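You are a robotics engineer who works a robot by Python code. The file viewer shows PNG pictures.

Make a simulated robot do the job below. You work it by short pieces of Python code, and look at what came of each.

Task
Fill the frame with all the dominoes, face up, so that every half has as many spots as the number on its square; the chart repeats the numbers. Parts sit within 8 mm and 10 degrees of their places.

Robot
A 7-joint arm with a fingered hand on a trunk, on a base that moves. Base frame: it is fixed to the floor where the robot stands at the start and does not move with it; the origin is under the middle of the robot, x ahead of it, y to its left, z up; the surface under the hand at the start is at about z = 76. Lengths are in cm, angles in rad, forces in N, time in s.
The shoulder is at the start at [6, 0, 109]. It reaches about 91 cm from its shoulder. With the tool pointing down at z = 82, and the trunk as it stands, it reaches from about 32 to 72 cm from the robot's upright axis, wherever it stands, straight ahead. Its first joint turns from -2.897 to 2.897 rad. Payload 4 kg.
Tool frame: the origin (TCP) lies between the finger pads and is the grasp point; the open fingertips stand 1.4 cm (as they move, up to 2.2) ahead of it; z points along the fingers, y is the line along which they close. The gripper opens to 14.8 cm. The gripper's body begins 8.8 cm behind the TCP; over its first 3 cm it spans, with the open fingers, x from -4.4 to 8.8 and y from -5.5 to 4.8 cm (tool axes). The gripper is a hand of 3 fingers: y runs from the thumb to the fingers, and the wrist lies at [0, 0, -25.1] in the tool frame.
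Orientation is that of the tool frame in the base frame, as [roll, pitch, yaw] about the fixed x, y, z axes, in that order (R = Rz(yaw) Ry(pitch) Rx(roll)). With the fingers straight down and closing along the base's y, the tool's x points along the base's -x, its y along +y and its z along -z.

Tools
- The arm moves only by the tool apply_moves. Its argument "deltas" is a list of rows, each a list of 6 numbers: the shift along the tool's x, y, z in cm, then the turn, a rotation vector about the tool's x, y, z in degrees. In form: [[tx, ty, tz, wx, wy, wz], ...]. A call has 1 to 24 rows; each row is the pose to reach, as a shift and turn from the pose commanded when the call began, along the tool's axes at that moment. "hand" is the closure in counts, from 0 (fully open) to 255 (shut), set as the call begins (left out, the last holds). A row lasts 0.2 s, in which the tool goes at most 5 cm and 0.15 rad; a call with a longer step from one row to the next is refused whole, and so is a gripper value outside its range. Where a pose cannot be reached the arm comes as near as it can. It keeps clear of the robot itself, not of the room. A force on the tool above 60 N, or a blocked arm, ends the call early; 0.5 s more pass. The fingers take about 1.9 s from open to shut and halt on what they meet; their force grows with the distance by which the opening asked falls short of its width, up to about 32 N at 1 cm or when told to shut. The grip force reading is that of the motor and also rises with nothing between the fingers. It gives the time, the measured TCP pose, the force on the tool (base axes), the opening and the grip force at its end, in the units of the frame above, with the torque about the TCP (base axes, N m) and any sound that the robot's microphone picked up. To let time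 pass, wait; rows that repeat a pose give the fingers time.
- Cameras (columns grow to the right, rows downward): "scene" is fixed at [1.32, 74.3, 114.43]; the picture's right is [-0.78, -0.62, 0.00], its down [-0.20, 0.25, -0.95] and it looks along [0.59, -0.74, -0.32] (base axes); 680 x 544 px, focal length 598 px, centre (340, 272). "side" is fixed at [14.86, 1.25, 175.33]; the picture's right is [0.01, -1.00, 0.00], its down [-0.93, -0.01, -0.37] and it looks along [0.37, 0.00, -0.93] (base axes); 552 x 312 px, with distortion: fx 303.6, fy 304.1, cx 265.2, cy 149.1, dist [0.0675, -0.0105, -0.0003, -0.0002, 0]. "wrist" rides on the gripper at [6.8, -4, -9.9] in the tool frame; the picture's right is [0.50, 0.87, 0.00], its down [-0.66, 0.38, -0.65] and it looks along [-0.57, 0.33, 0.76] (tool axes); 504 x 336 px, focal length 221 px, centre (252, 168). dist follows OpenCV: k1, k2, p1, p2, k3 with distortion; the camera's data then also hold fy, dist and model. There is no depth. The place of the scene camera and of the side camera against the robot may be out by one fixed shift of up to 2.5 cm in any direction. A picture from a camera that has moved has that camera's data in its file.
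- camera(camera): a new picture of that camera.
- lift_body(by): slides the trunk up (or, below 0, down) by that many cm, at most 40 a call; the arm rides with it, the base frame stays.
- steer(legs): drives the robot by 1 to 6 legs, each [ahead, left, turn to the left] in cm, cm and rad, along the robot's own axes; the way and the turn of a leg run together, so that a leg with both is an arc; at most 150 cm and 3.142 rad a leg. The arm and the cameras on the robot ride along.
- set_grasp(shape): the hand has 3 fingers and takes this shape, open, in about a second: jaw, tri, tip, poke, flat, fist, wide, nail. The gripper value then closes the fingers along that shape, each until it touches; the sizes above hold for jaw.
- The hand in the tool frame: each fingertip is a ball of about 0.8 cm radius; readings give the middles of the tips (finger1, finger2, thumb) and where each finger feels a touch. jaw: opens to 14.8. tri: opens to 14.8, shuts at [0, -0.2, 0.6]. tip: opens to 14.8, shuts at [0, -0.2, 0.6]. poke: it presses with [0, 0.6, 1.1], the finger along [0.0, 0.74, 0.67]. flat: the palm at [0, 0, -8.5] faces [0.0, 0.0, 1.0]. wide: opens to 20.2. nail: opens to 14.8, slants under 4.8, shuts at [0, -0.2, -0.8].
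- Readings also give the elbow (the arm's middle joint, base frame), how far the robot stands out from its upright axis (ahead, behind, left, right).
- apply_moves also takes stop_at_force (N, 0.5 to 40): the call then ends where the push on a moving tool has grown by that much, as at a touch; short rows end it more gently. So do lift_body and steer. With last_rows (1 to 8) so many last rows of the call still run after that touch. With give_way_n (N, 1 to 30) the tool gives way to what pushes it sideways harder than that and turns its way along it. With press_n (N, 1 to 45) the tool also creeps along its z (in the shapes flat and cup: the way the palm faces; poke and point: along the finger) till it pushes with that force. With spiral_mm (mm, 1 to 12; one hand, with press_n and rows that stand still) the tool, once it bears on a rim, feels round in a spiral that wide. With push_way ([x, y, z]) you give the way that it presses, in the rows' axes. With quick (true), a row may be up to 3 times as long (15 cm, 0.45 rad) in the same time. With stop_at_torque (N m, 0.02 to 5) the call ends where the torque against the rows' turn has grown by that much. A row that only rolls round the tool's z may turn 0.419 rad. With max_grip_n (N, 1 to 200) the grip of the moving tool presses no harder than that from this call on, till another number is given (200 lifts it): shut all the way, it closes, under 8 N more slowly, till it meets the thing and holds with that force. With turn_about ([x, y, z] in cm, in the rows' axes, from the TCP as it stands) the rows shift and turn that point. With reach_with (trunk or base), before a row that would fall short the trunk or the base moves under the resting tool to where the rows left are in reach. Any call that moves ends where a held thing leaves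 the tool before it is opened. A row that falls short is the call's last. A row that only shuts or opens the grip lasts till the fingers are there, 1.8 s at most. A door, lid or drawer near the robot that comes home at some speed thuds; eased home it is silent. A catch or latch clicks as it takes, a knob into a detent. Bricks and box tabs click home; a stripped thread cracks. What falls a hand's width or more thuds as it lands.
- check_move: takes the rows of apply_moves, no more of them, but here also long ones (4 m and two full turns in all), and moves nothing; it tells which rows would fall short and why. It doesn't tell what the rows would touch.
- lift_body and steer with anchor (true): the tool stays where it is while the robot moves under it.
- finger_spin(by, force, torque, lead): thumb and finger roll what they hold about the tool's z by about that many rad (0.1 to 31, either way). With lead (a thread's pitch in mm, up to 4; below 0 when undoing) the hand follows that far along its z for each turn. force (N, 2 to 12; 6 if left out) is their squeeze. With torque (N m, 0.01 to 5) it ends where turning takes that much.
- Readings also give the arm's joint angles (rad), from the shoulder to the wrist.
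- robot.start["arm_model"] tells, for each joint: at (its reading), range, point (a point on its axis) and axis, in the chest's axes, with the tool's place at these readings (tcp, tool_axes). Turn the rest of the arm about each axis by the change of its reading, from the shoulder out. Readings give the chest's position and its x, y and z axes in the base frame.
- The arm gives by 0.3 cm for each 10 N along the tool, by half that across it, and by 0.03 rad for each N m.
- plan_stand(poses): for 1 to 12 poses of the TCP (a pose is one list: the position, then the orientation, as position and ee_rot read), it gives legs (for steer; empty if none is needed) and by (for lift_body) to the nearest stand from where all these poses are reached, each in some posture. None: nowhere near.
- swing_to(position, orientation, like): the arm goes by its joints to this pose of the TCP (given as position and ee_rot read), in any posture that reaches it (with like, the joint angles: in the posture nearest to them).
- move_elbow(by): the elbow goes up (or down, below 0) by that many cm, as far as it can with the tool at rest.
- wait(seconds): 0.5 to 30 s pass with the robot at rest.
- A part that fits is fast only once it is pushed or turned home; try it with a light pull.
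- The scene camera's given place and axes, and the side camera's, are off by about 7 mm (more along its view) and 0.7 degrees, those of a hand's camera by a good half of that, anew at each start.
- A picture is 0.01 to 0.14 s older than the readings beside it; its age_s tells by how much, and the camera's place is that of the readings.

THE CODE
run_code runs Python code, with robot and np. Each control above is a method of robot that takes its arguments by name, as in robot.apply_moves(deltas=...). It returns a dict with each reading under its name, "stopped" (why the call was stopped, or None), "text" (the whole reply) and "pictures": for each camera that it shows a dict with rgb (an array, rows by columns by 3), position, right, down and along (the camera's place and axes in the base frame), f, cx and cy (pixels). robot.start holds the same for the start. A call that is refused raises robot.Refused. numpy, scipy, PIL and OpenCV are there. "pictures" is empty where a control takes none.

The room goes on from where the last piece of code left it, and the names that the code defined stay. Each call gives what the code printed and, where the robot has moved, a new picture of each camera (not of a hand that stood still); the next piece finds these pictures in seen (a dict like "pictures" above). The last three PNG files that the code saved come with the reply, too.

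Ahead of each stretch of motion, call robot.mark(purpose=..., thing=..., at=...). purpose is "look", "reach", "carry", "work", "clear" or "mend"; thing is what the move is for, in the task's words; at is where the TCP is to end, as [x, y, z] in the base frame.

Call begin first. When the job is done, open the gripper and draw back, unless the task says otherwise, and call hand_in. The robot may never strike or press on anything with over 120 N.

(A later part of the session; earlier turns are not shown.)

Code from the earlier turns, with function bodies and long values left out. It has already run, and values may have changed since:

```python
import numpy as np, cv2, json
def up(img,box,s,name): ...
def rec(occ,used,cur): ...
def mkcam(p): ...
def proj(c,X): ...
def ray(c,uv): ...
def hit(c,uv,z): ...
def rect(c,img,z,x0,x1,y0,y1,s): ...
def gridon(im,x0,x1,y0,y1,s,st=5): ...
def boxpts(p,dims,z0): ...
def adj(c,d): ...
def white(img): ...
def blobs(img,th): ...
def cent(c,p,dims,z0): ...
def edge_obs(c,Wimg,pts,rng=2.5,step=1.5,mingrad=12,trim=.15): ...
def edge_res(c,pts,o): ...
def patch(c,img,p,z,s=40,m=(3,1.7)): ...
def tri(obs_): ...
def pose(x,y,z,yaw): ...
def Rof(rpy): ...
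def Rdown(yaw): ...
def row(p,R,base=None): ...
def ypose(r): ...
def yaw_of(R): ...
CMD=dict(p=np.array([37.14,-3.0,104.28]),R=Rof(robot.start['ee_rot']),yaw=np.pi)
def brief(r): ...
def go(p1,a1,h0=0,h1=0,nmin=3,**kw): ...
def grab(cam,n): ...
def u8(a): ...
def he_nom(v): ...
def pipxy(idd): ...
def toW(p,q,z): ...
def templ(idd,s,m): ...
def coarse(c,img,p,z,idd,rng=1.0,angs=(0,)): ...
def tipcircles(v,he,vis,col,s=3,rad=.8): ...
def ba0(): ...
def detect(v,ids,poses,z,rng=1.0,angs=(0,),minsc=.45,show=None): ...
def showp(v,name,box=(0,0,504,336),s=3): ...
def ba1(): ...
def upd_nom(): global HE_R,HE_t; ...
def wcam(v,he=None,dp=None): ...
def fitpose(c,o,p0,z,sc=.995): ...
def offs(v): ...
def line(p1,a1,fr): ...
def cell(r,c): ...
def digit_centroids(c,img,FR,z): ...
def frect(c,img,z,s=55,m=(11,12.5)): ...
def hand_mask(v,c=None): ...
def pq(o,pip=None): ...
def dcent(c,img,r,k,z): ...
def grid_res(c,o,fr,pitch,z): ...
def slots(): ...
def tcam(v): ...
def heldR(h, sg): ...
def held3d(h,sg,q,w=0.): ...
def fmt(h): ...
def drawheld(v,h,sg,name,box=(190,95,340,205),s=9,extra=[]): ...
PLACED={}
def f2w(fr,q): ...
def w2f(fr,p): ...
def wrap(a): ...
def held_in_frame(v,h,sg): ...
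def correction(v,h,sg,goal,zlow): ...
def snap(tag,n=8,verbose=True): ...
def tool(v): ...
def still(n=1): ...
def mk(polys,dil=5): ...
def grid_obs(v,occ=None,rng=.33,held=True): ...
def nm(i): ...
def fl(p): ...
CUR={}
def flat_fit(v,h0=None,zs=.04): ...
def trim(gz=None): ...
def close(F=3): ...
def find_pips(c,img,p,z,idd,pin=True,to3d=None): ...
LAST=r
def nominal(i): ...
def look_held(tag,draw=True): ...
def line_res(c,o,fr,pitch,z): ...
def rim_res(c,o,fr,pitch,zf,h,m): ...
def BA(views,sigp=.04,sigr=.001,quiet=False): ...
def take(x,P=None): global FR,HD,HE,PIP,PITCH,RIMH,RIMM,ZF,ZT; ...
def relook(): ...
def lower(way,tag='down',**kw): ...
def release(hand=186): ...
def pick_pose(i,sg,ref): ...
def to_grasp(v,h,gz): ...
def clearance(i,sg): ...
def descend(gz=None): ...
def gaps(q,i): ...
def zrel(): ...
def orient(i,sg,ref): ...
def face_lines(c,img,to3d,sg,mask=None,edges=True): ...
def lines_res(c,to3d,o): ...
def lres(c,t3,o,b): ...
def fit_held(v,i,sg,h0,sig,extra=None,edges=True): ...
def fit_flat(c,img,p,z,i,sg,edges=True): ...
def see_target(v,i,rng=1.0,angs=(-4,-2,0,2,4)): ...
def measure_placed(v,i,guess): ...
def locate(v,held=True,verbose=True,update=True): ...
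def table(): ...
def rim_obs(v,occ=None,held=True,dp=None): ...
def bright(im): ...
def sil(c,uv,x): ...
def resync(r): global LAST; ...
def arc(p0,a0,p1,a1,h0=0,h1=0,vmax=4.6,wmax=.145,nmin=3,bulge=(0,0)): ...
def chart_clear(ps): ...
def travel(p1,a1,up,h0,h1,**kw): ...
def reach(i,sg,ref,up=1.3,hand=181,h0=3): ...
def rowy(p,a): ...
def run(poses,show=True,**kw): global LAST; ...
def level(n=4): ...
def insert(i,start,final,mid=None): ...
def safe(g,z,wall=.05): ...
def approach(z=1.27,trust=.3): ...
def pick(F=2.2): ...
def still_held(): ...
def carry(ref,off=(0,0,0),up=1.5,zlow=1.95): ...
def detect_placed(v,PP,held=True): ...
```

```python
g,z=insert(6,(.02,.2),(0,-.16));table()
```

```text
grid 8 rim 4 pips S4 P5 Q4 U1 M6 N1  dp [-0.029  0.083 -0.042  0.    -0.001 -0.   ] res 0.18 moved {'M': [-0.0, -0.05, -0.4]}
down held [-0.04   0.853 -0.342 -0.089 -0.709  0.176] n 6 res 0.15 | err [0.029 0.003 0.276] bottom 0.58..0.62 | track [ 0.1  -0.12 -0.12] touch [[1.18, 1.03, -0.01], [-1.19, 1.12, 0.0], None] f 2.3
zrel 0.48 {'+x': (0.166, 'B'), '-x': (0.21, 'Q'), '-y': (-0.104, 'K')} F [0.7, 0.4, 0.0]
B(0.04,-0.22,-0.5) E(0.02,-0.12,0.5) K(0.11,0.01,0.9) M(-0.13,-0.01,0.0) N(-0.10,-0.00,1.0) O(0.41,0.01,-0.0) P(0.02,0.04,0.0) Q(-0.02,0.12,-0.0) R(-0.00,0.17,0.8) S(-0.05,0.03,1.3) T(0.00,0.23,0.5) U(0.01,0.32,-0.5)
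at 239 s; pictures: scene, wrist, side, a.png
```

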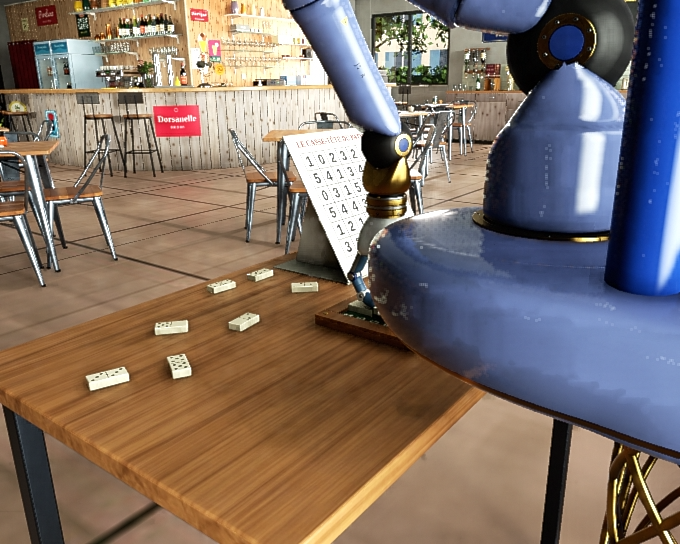

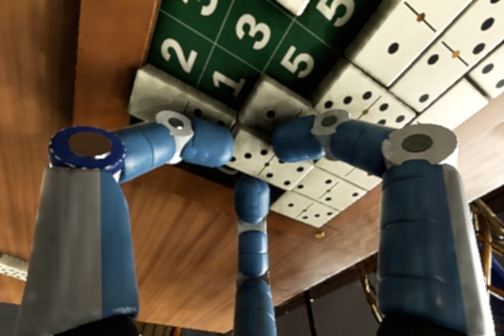

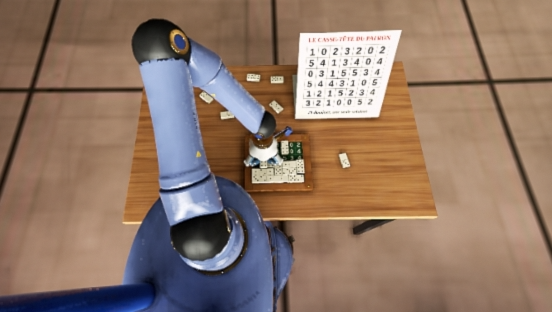

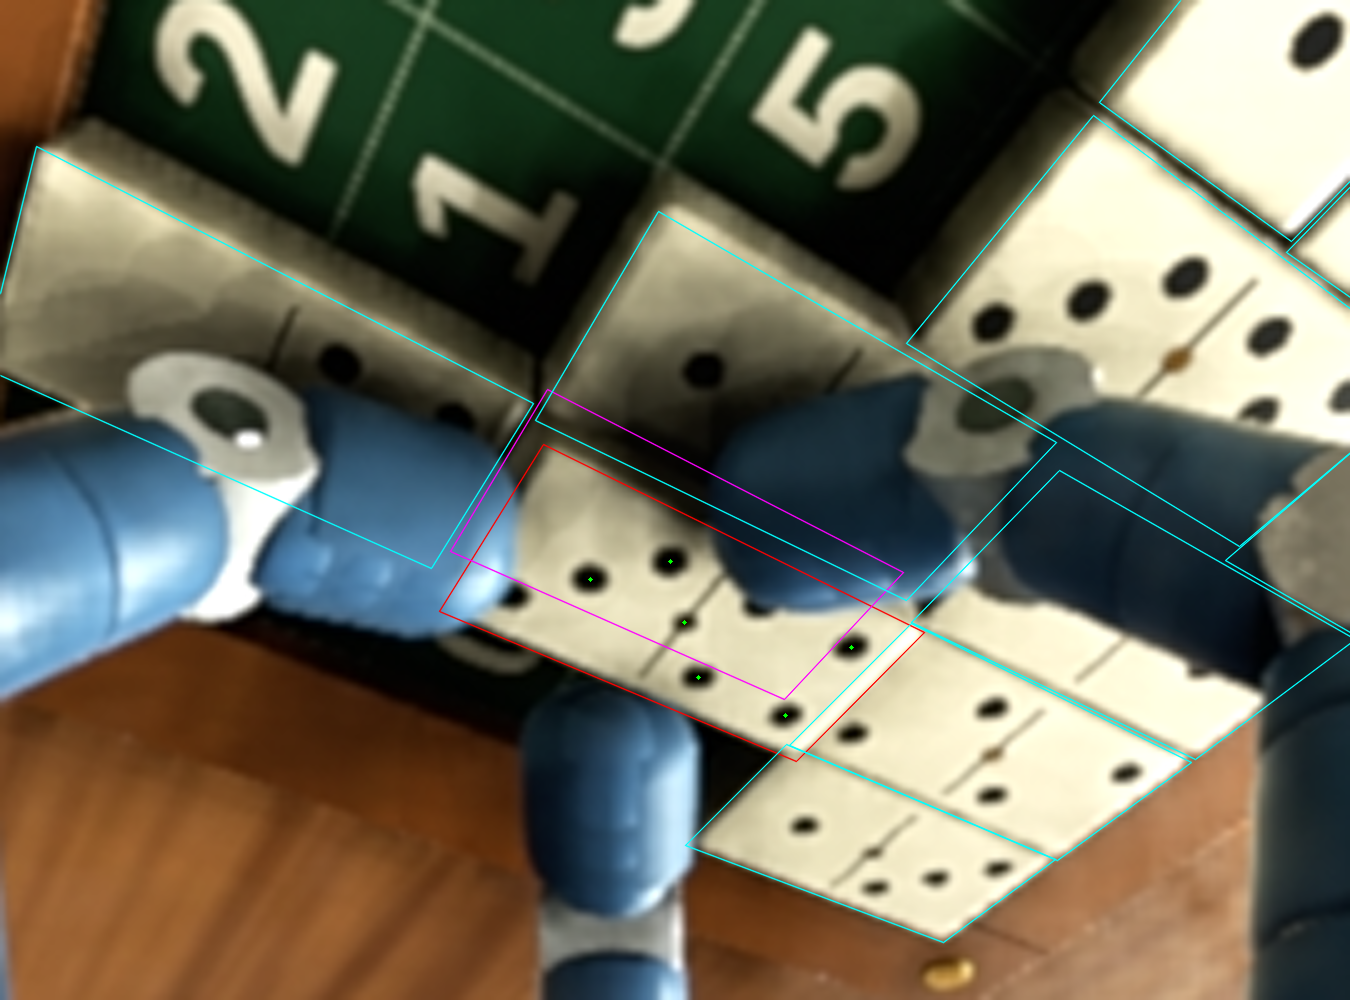

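```python
PLACED[5]=PLACED[5]+[0,-.085,np.radians(-.6)]
d=release();table()
```

```text
grid 7 rim 5 pips S4 P5 Q5 R2 U1 M3 N1 K1  dp [-0.023  0.078 -0.04   0.    -0.001 -0.001] res 0.14 moved {}
released J domino 4-3 off nominal [-0.129 -0.157  1.118] n 7 res 0.13 | free fit: dz 0.01 tilt [ 0.  -0.2] | w 3.89 touch None t 240.1 []
B(0.04,-0.22,-0.5) E(0.02,-0.12,0.5) J(-0.13,-0.16,1.1) K(0.11,-0.08,0.3) M(-0.12,-0.02,-0.1) N(-0.10,-0.00,1.0) O(0.41,0.01,-0.0) P(0.02,0.04,-0.0) Q(-0.02,0.12,-0.0) R(-0.00,0.17,0.8) S(-0.05,0.03,1.3) T(0.00,0.23,0.5) U(0.01,0.32,-0.5)
at 240 s; pictures: scene, wrist, side, b.png
```

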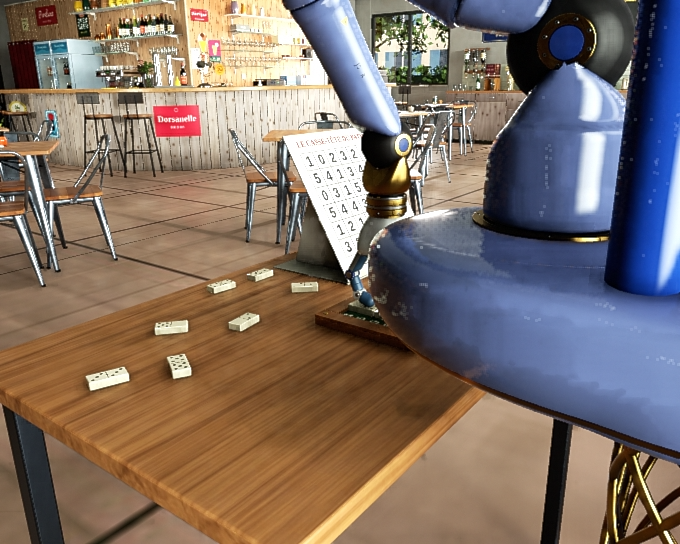

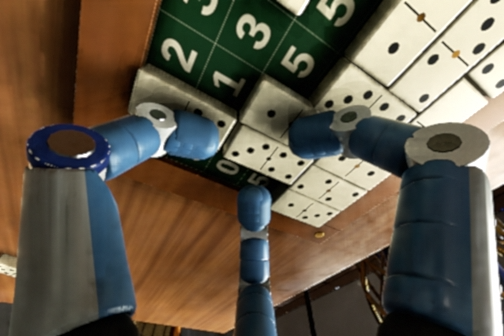

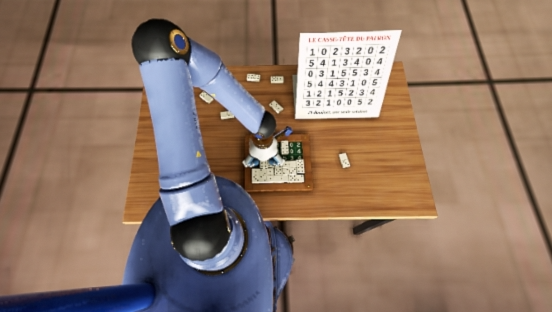

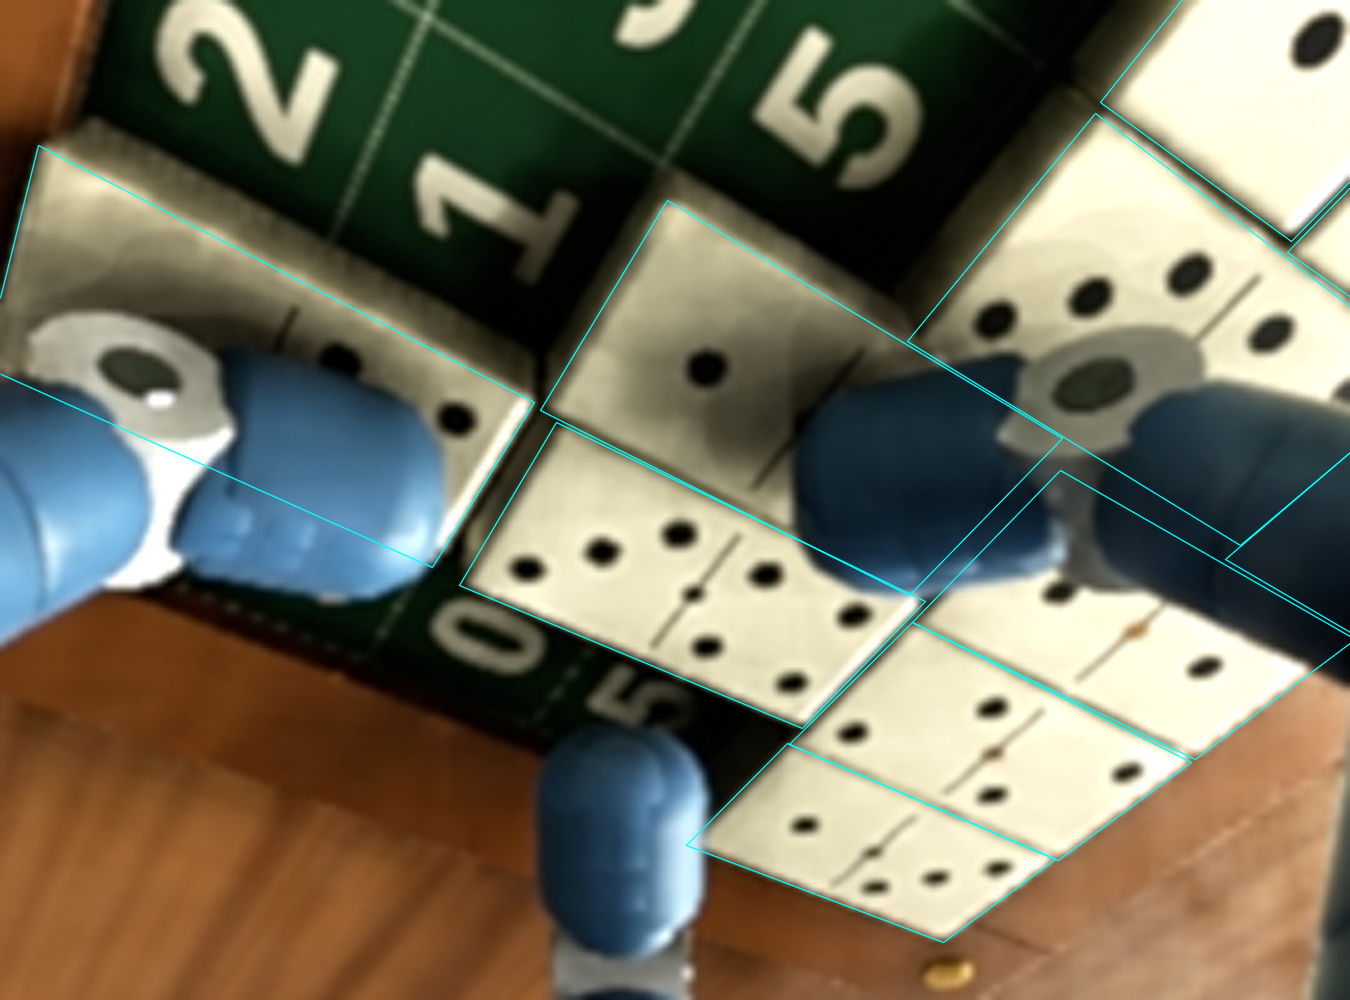

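```python
if reach(11,-1,-41) and pick():
    if carry(91,(.15,.06,0)):
        approach();print(gaps(CUR['q'],11));table()
```

```text
hover domino 0-5 score 0.82 pips 6 of 6 err 0.10 shift [-0.025  0.013  0.027] track [ 0.06  0.05 -0.12] q [-0.634, 1.271, -0.724, 1.353, 0.953, 0.883, 1.932] [-58.5, 0.5]
low [-0.042  0.864 -0.328  0.075 -0.079 -0.026] n 6 res 0.24 z by reading -0.39 track [ 0.04 -0.08 -0.13] F [-0.5, 0.0, 0.4] None
grip [-0.178  0.822 -0.326  0.22   0.121  0.39 ] res 0.13 w 2.51 f 1.6 tips [[1.67, 0.9, -0.66], [-2.03, 0.94, -0.81], [-0.04, -2.18, -0.78]] touch [[1.12, 1.06, 0.02], [-1.25, 1.22, -0.03], [-0.14, -1.62, -0.22]] mean F [-0.2, -0.07, 0.09] t 245.5
  grid 4 rim 2 pips S6 P5 B1 E1 M9 N2 K5  dp [ 0.056 -0.035 -0.012 -0.001 -0.     0.001] res 0.2 moved {}
over held [-0.175  0.832 -0.335 -0.709  0.731 -1.449] n 4 res 0.13 | err [ 0.075 -0.287  1.824] bottom 1.83..1.93 | track [ 0.1  -0.3  -0.18] touch [[0.97, 0.97, 0.04], [-1.4, 1.18, 0.03], None] f 2.2
  grid 4 rim 2 pips S6 P3 R1 B4 E2 M9 N2 K5 J2  dp [-0.025 -0.026 -0.059  0.001 -0.    -0.001] res 0.25 moved {}
near held [-0.175  0.832 -0.336 -1.007  1.086 -1.591] n 4 res 0.11 | err [ 0.035 -0.044  0.08 ] bottom 1.26..1.39 | track [ 0.09 -0.14 -0.12] touch [[0.96, 1.0, 0.0], [-1.28, 1.22, 0.06], None] f 2.0
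{'-x': (0.33, 'P'), '+y': (0.022, 'wall'), '-y': (0.212, 'J')}
B(0.05,-0.22,-0.6) E(0.02,-0.12,0.5) J(-0.13,-0.15,1.1) K(0.12,-0.09,0.4) M(-0.12,-0.03,-0.0) N(-0.10,-0.00,1.0) O(0.41,0.01,-0.0) P(0.02,0.04,-0.1) Q(-0.02,0.12,-0.0) R(-0.00,0.17,0.8) S(-0.05,0.03,1.3) T(0.00,0.23,0.5) U(0.01,0.32,-0.5)
at 251 s; pictures: scene, wrist, side, b.png, a.png
```

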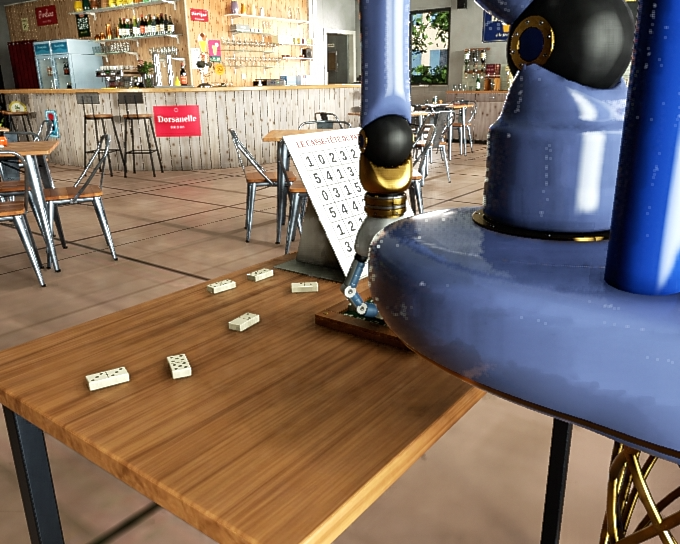

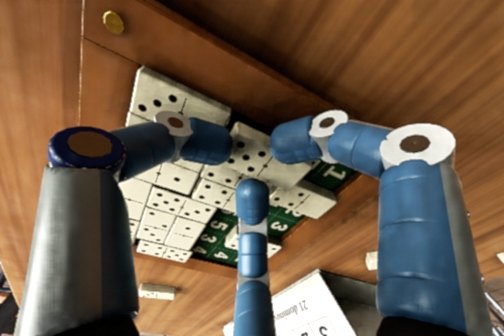

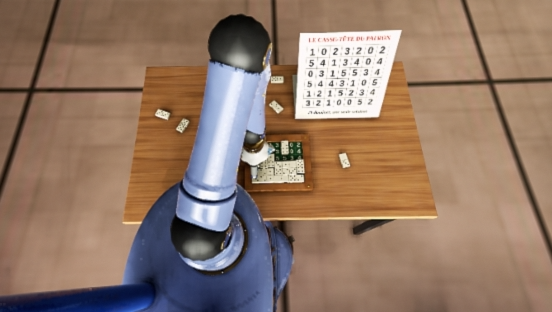

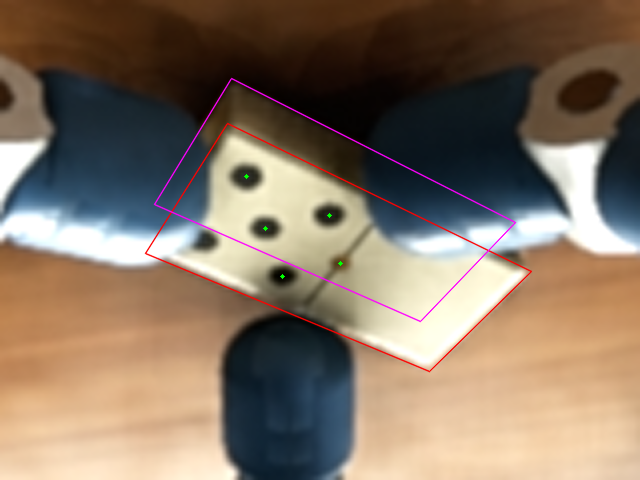

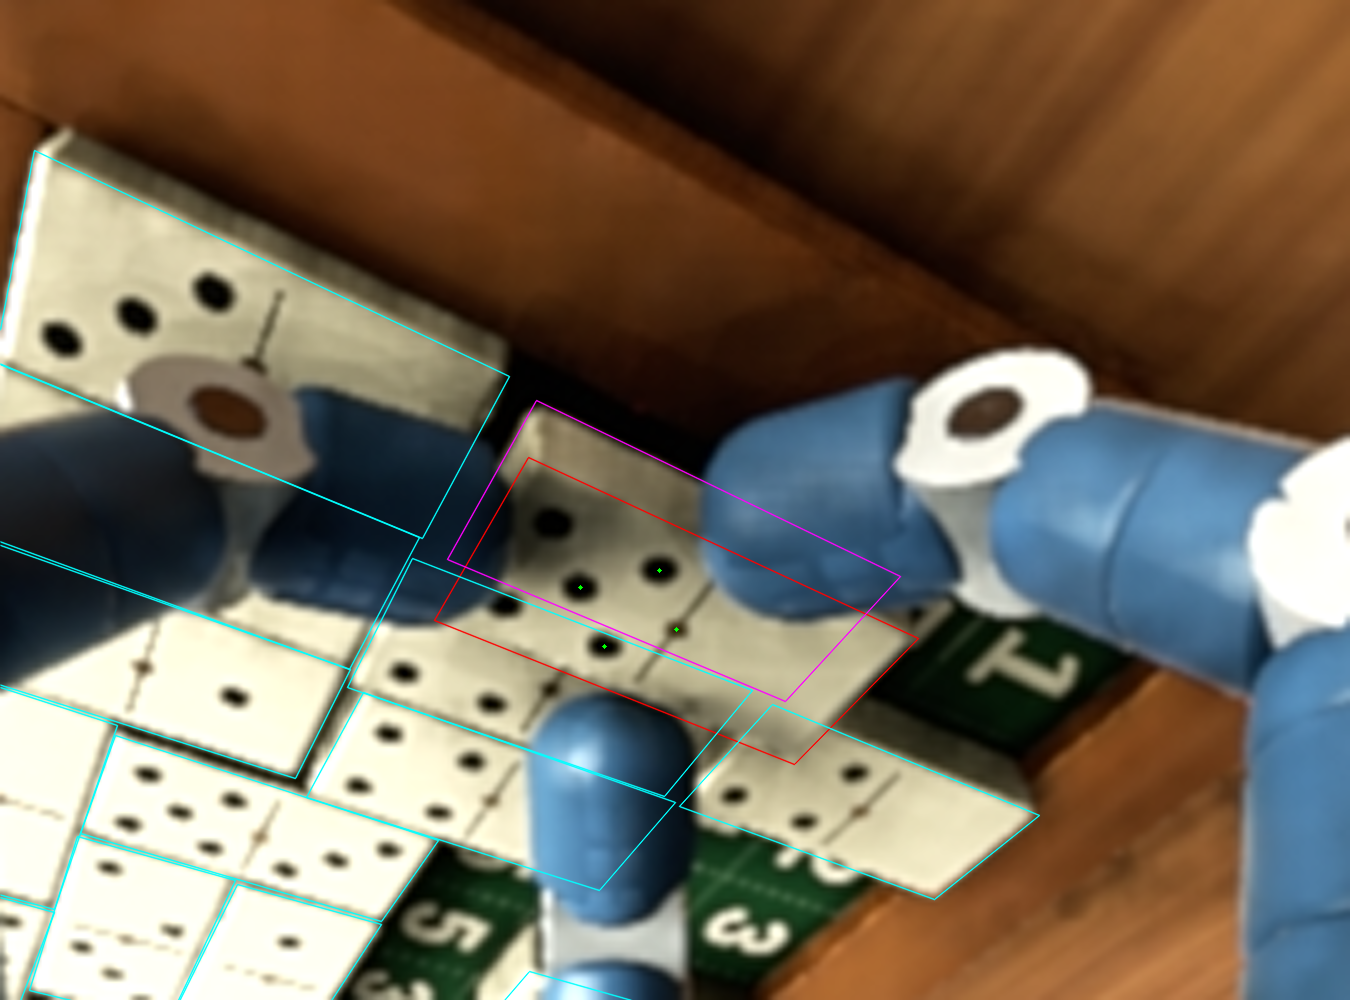

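```python
g,z=insert(11,(.13,.0),(-.09,-.11));table()
```

```text
grid 5 rim 1 pips S6 R2 B4 E1 M9 N2 K4 J2  dp [-0.022 -0.01  -0.005 -0.     0.001 -0.   ] res 0.24 moved {}
down held [-0.172  0.83  -0.339 -1.267  1.443 -2.057] n 5 res 0.23 | err [-0.119  0.096  0.557] bottom 0.46..0.62 | track [-0.03 -0.05 -0.06] touch [[1.05, 0.97, -0.03], [-1.38, 1.19, -0.03], None] f 2.5
zrel 0.41 {'-x': (-0.075, 'P'), '+y': (0.032, 'wall'), '-y': (0.201, 'J')} F [0.0, 0.2, -0.1]
B(0.04,-0.22,-0.6) E(0.02,-0.12,0.5) J(-0.13,-0.15,1.1) K(0.11,-0.09,0.4) M(-0.13,-0.03,-0.0) N(-0.10,-0.00,1.0) O(0.41,0.01,-0.0) P(0.02,0.04,-0.1) Q(-0.02,0.12,-0.0) R(-0.00,0.17,0.8) S(-0.05,0.03,1.3) T(0.00,0.23,0.5) U(0.01,0.32,-0.5)
at 252 s; pictures: scene, wrist, side, a.png
```

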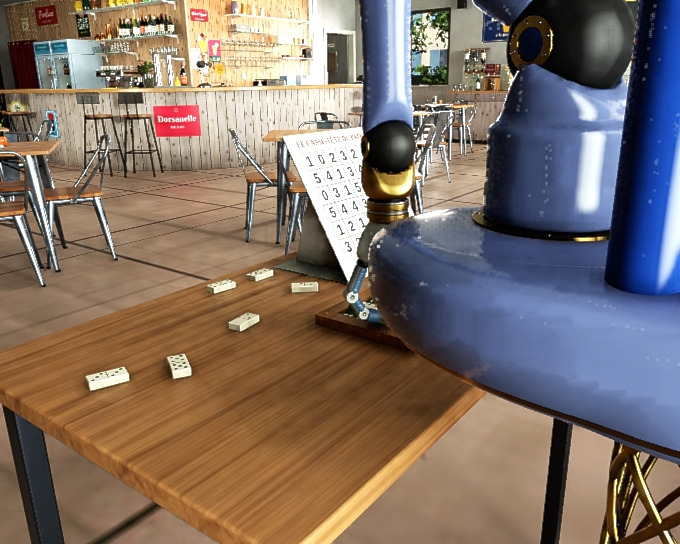

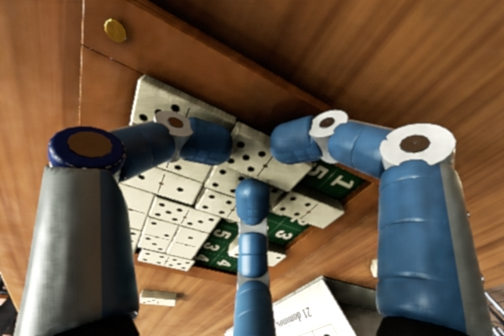

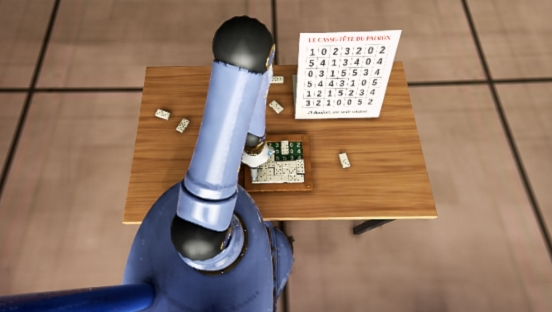

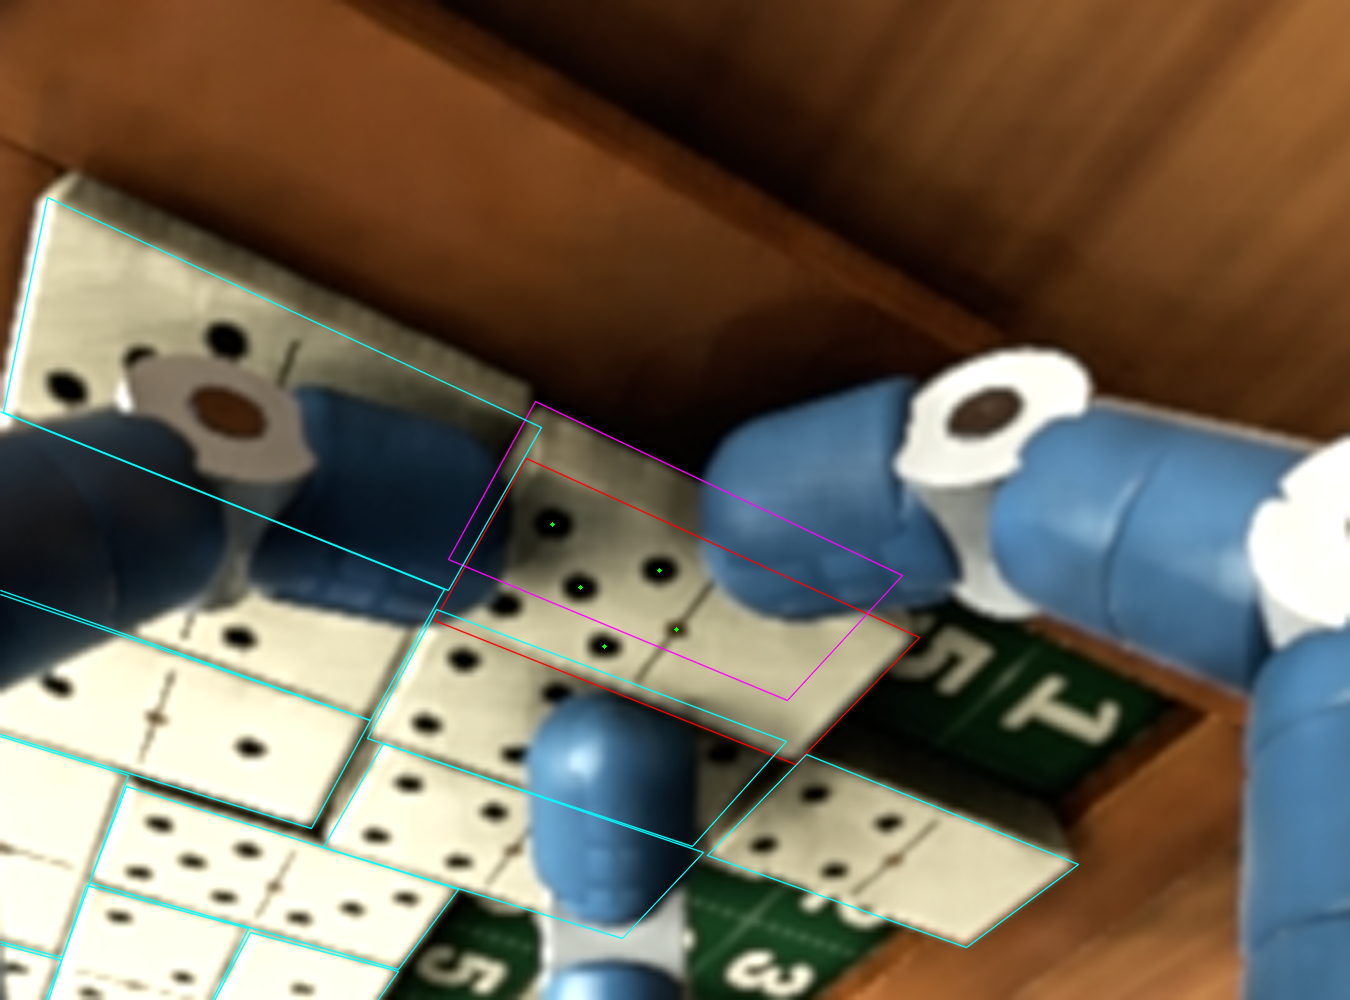

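```python
lower([(-.03,.0,.42),(-.03,.0,.42)]);g=gaps(CUR['q'],11);print(g,LAST['contact_force'])
if safe(g,.42) and g['-y'][0]>0: release();table()
```

```text
grid 5 rim 1 pips S6 P1 R2 B4 E1 M9 N2 K4 J2  dp [-0.03  -0.031 -0.013 -0.    -0.    -0.001] res 0.21 moved {'P': [-0.06, 0.0, 0.5]}
down held [-0.163  0.823 -0.349 -0.924  1.421 -1.986] n 5 res 0.19 | err [-0.053  0.033 -0.041] bottom 0.46..0.60 | track [-0.04 -0.03 -0.04] touch [[0.97, 0.97, 0.01], [-1.35, 1.2, -0.01], None] f 2.1
{'-x': (0.057, 'P'), '+y': (0.117, 'wall'), '-y': (0.113, 'J')} [-0.1, -0.9, -0.4]
  grid 5 rim 2 pips S6 Q1 R3 B5 E1 M9 N2 K4 J5  dp [-0.026 -0.039 -0.025 -0.     0.    -0.001] res 0.23 moved {}
released I domino 0-5 off nominal [-0.093 -0.038 -1.004] n 6 res 0.10 | free fit: dz 0.00 tilt [ 0.1 -0.4] | w 3.88 touch None t 253.8 []
B(0.04,-0.22,-0.6) E(0.02,-0.12,0.5) I(-0.09,-0.04,-1.0) J(-0.13,-0.15,1.0) K(0.12,-0.09,0.4) M(-0.12,-0.03,-0.0) N(-0.10,-0.00,1.0) O(0.41,0.01,-0.0) P(-0.04,0.04,0.4) Q(-0.02,0.12,-0.0) R(-0.00,0.17,0.8) S(-0.05,0.03,1.3) T(0.00,0.23,0.5) U(0.01,0.32,-0.5)
at 254 s; pictures: scene, wrist, side, a.png, b.png
```

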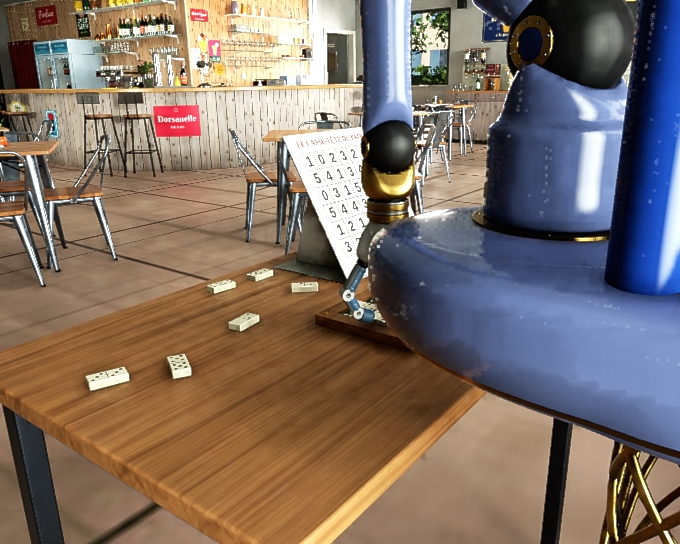

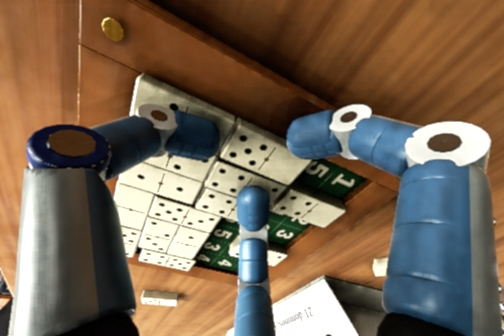

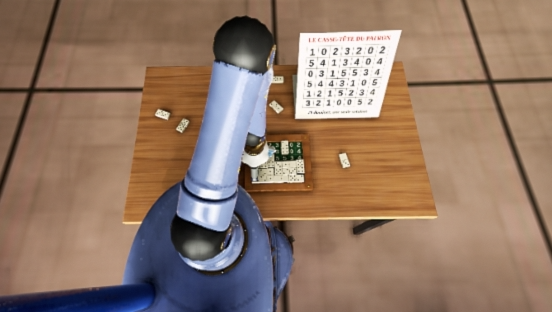

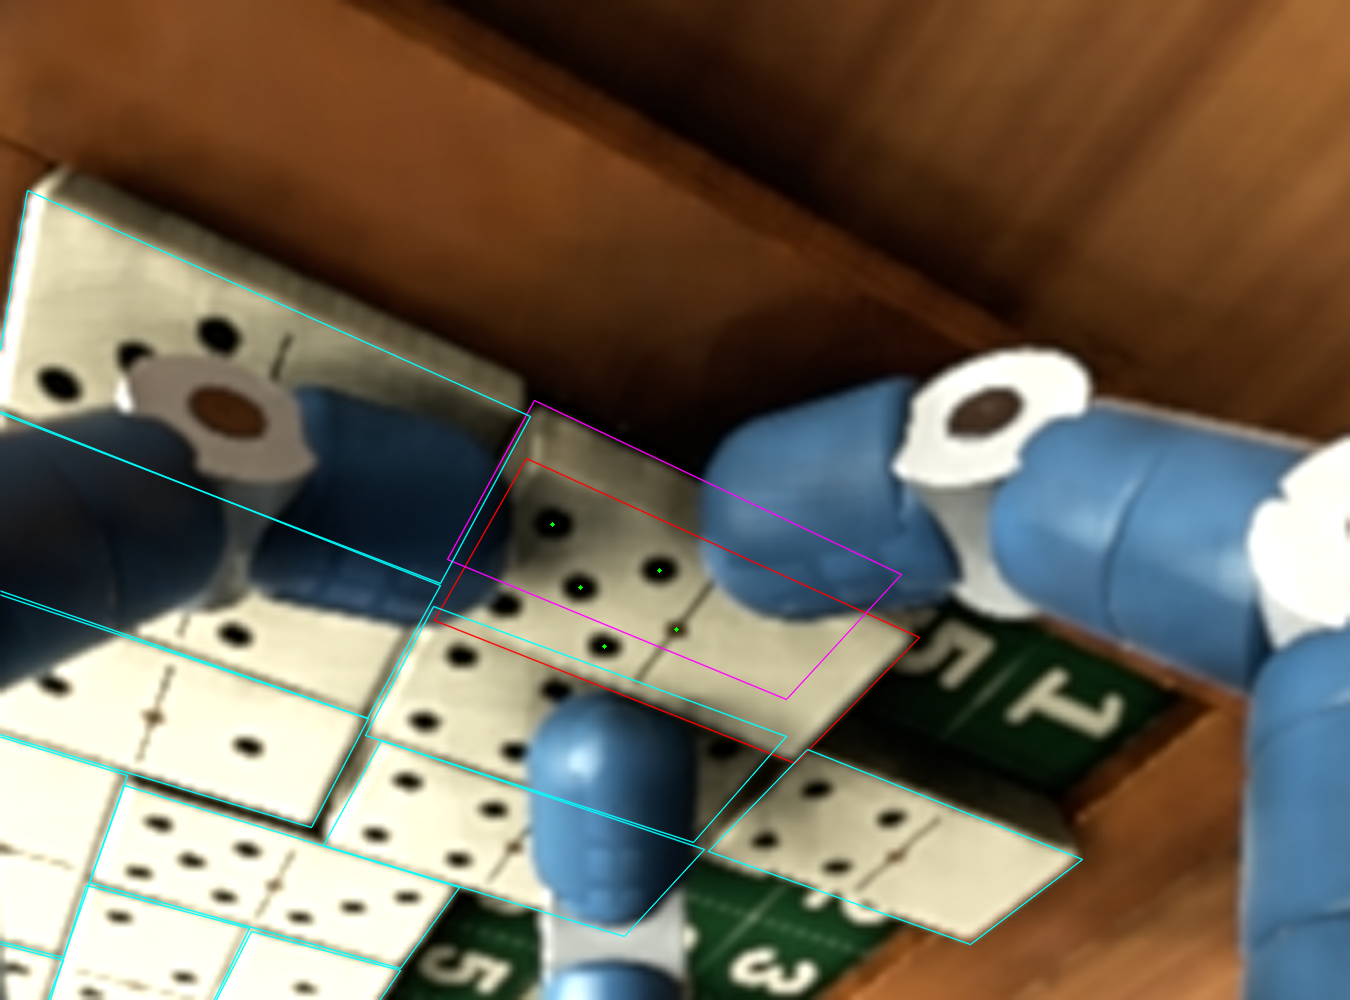

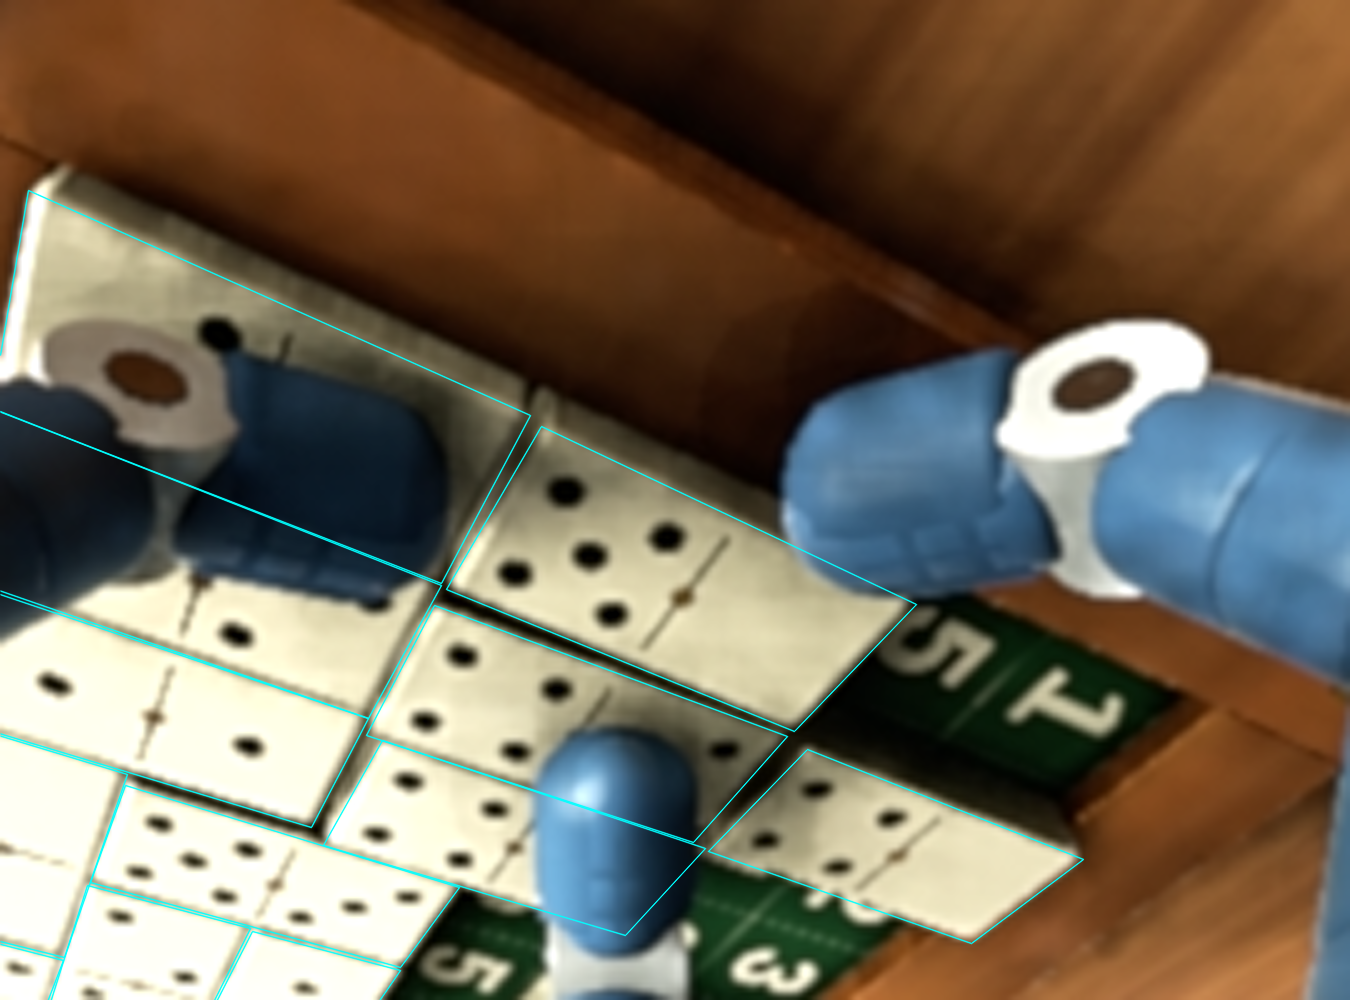

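```python
if reach(7,1,62) and pick():
    if carry(1,(-.01,-.25,0)):
        approach();print(gaps(CUR['q'],7));table()
```

```text
hover domino 5-5 score 0.89 pips 10 of 11 err 0.17 shift [-0.085  0.201  0.019] track [-0.08 -0.13  0.03] q [-0.721, 0.969, -0.377, 1.847, 0.735, 0.469, 0.318] [-58.5, 0.5]
low [-0.012  0.92  -0.41   0.054 -0.036 -0.152] n 11 res 0.09 z by reading -0.46 track [ 0.11 -0.08 -0.08] F [-0.5, 0.2, -0.3] None
settle 8 [[0.01, 0.0, 0.0], [0.01, 0.0, 0.0], [0.01, 0.0, 0.0], [0.01, 0.0, 0.0]]
grip [-0.065  0.939 -0.373  0.086 -0.176 -1.174] res 0.17 w 2.51 f 2.3 tips [[1.77, 0.85, -0.85], [-1.86, 0.94, -0.78], [-0.04, -2.05, -0.83]] touch [[1.08, 1.01, 0.03], [-1.28, 1.14, 0.06], None] mean F [0.15, -0.06, 0.48] t 258.9
{'stopped': 'stopped in row 2: the held thing left the tool; the commanded pose is now the measured one', 'time_s': 261.2, 'position': [62.28, 31.99, 76.77], 'ee_rot': [3.139, 0.0, 1.091], 'contact_force': [0.6, 0.0, 0.0], 'grip_width': 2.5, 'grasp_force': 1.8, 'fingertips': [[1.69, 0.79, -0.73], [-1.86, 0.94, -0.78], [-0.04, -2.05, -0.83]]}
['touch: [[1.13, 1.11, 0.01], [-1.28, 1.15, 0.01], -]', 'joint angles: [-0.705, 1.011, -0.351, 1.822, 0.74, 0.443, 0.304]', "joints allow a turn about the tool's z of: [2.967, -4.887]", 'stopped in row 2: the held thing left the tool; the commanded pose is now the measured one']
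settle 8 [[-0.01, 0.0, 0.01], [0.0, 0.0, 0.0], [0.0, 0.0, 0.0], [0.0, 0.0, 0.0]]
after stop [-0.061  0.916 -0.403  0.015 -0.356 -1.847] 9
settle 8 [[0.0, -0.02, -0.01], [-0.01, -0.01, -0.01], [-0.01, -0.01, -0.01], [-0.01, -0.01, -0.01]]
  grid 8 rim 6 pips S2 Q1 R2 B5 E4 U1 O10 M6 K1 J2 I5  dp [ 0.027  0.092 -0.052  0.    -0.001  0.001] res 0.14 moved {}
over held [-0.064  0.926 -0.373 -3.48  -0.527 -1.879] n 9 res 0.25 | err [-0.19   0.074  0.158] bottom 1.83..2.13 | track [-0.15  0.13 -0.04] touch [[1.18, 1.0, -0.03], [-1.23, 1.14, -0.05], None] f 2.0
settle 9 [[-0.01, 0.0, 0.03], [0.0, 0.01, 0.01], [0.0, 0.01, -0.01], [0.0, 0.0, 0.0]]
  grid 7 rim 8 pips S2 Q1 R2 B5 E3 U1 O10 M7 J2 I4  dp [ 0.031 -0.036 -0.078 -0.    -0.     0.001] res 0.17 moved {}
near held [-0.064  0.926 -0.373 -3.527 -0.547 -1.877] n 9 res 0.27 | err [-0.014 -0.008  0.172] bottom 1.27..1.58 | track [-0.03  0.03 -0.08] touch [[1.22, 1.0, 0.05], [-1.21, 1.04, 0.0], None] f 2.1
{'+x': (0.168, 'E'), '-x': (0.158, 'N'), '+y': (0.294, 'K')}
B(0.05,-0.22,-0.4) E(0.03,-0.12,0.4) I(-0.09,-0.04,-1.0) J(-0.13,-0.16,1.0) K(0.12,-0.09,0.4) M(-0.12,-0.03,0.0) N(-0.10,-0.00,1.0) O(0.41,-0.00,0.1) P(-0.04,0.04,0.4) Q(-0.02,0.12,-0.0) R(-0.00,0.17,0.7) S(-0.05,0.03,1.3) T(0.00,0.23,0.5) U(0.01,0.32,-0.5)
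at 272 s; pictures: scene, wrist, side, b.png, a.png
```

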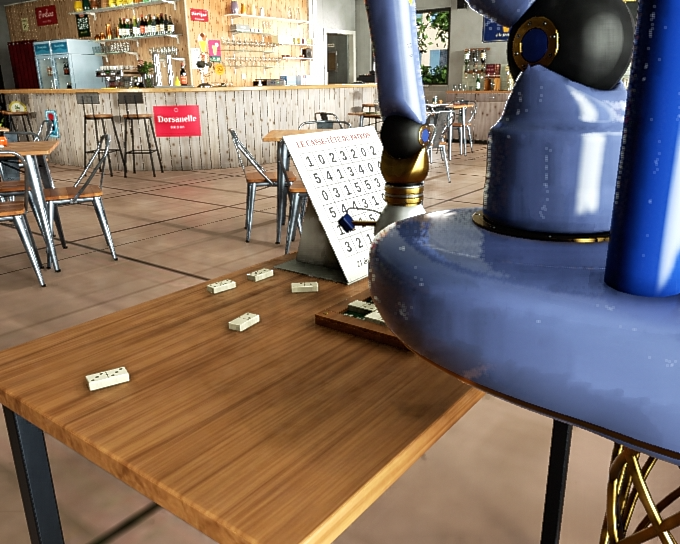

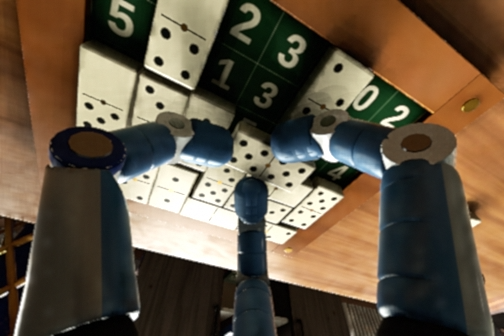

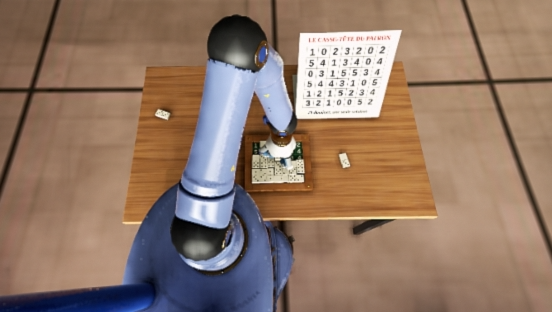

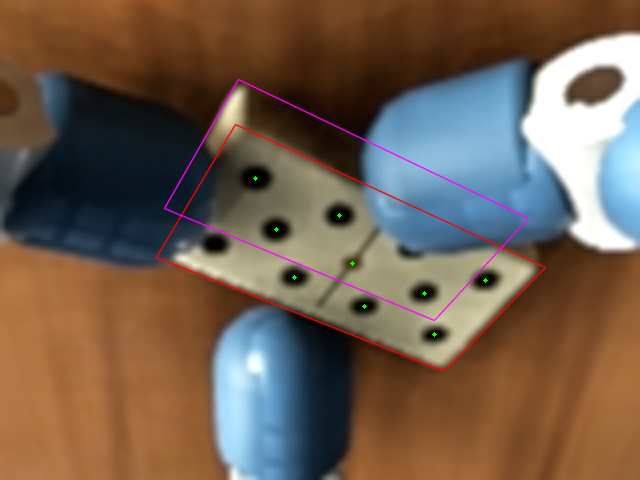

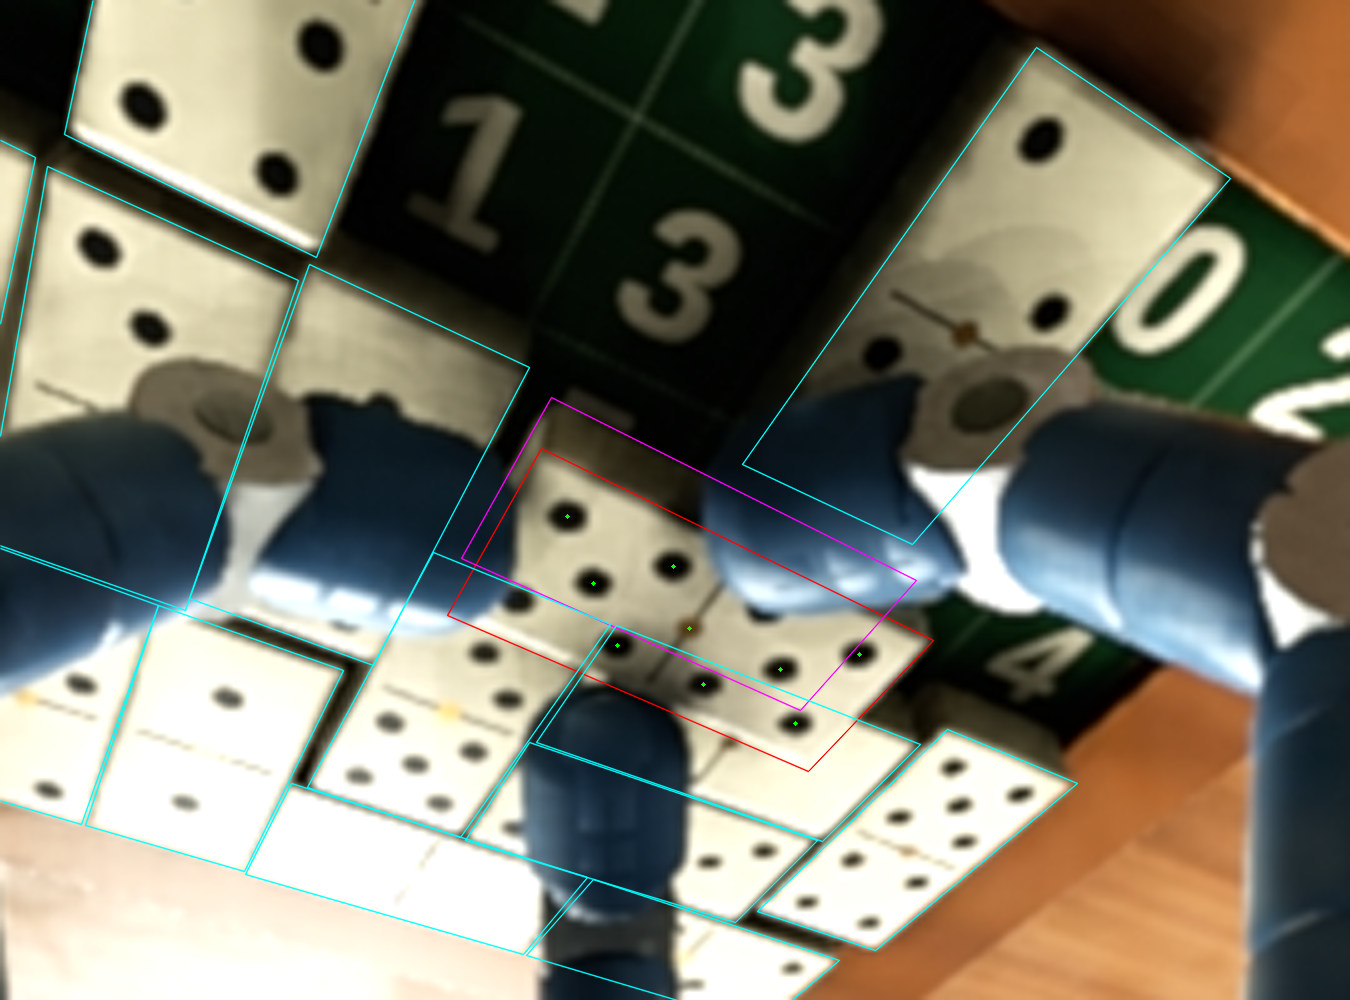

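```python
g,z=insert(7,(-.02,-.22),(-.02,.09));table()
```

```text
settle 8 [[-0.01, 0.01, 0.0], [0.0, 0.0, 0.0], [0.0, 0.0, 0.0], [0.0, 0.0, 0.0]]
  grid 7 rim 8 pips S2 Q3 R2 B5 E1 U2 O10 M7 N1 K2 J1 I2  dp [-0.045  0.022  0.015 -0.001  0.     0.001] res 0.19 moved {}
down held [-0.064  0.928 -0.37  -3.623 -0.582 -1.921] n 8 res 0.15 | err [ 0.054 -0.124 -0.279] bottom 0.34..0.65 | track [ 0.03 -0.09 -0.09] touch [[1.17, 1.06, -0.02], [-1.21, 1.09, 0.01], None] f 2.3
zrel 0.36 {'+x': (0.109, 'E'), '-x': (0.202, 'N'), '+y': (0.061, 'K')} F [0.6, 0.2, -0.4]
B(0.05,-0.22,-0.4) E(0.03,-0.12,0.4) I(-0.09,-0.04,-1.0) J(-0.13,-0.16,1.0) K(0.12,-0.09,0.4) M(-0.12,-0.03,0.0) N(-0.10,-0.00,1.0) O(0.41,-0.00,0.1) P(-0.04,0.04,0.4) Q(-0.03,0.12,0.0) R(0.00,0.17,0.7) S(-0.05,0.03,1.4) T(0.00,0.23,0.5) U(0.01,0.32,-0.5)
at 277 s; pictures: scene, wrist, side, a.png
```

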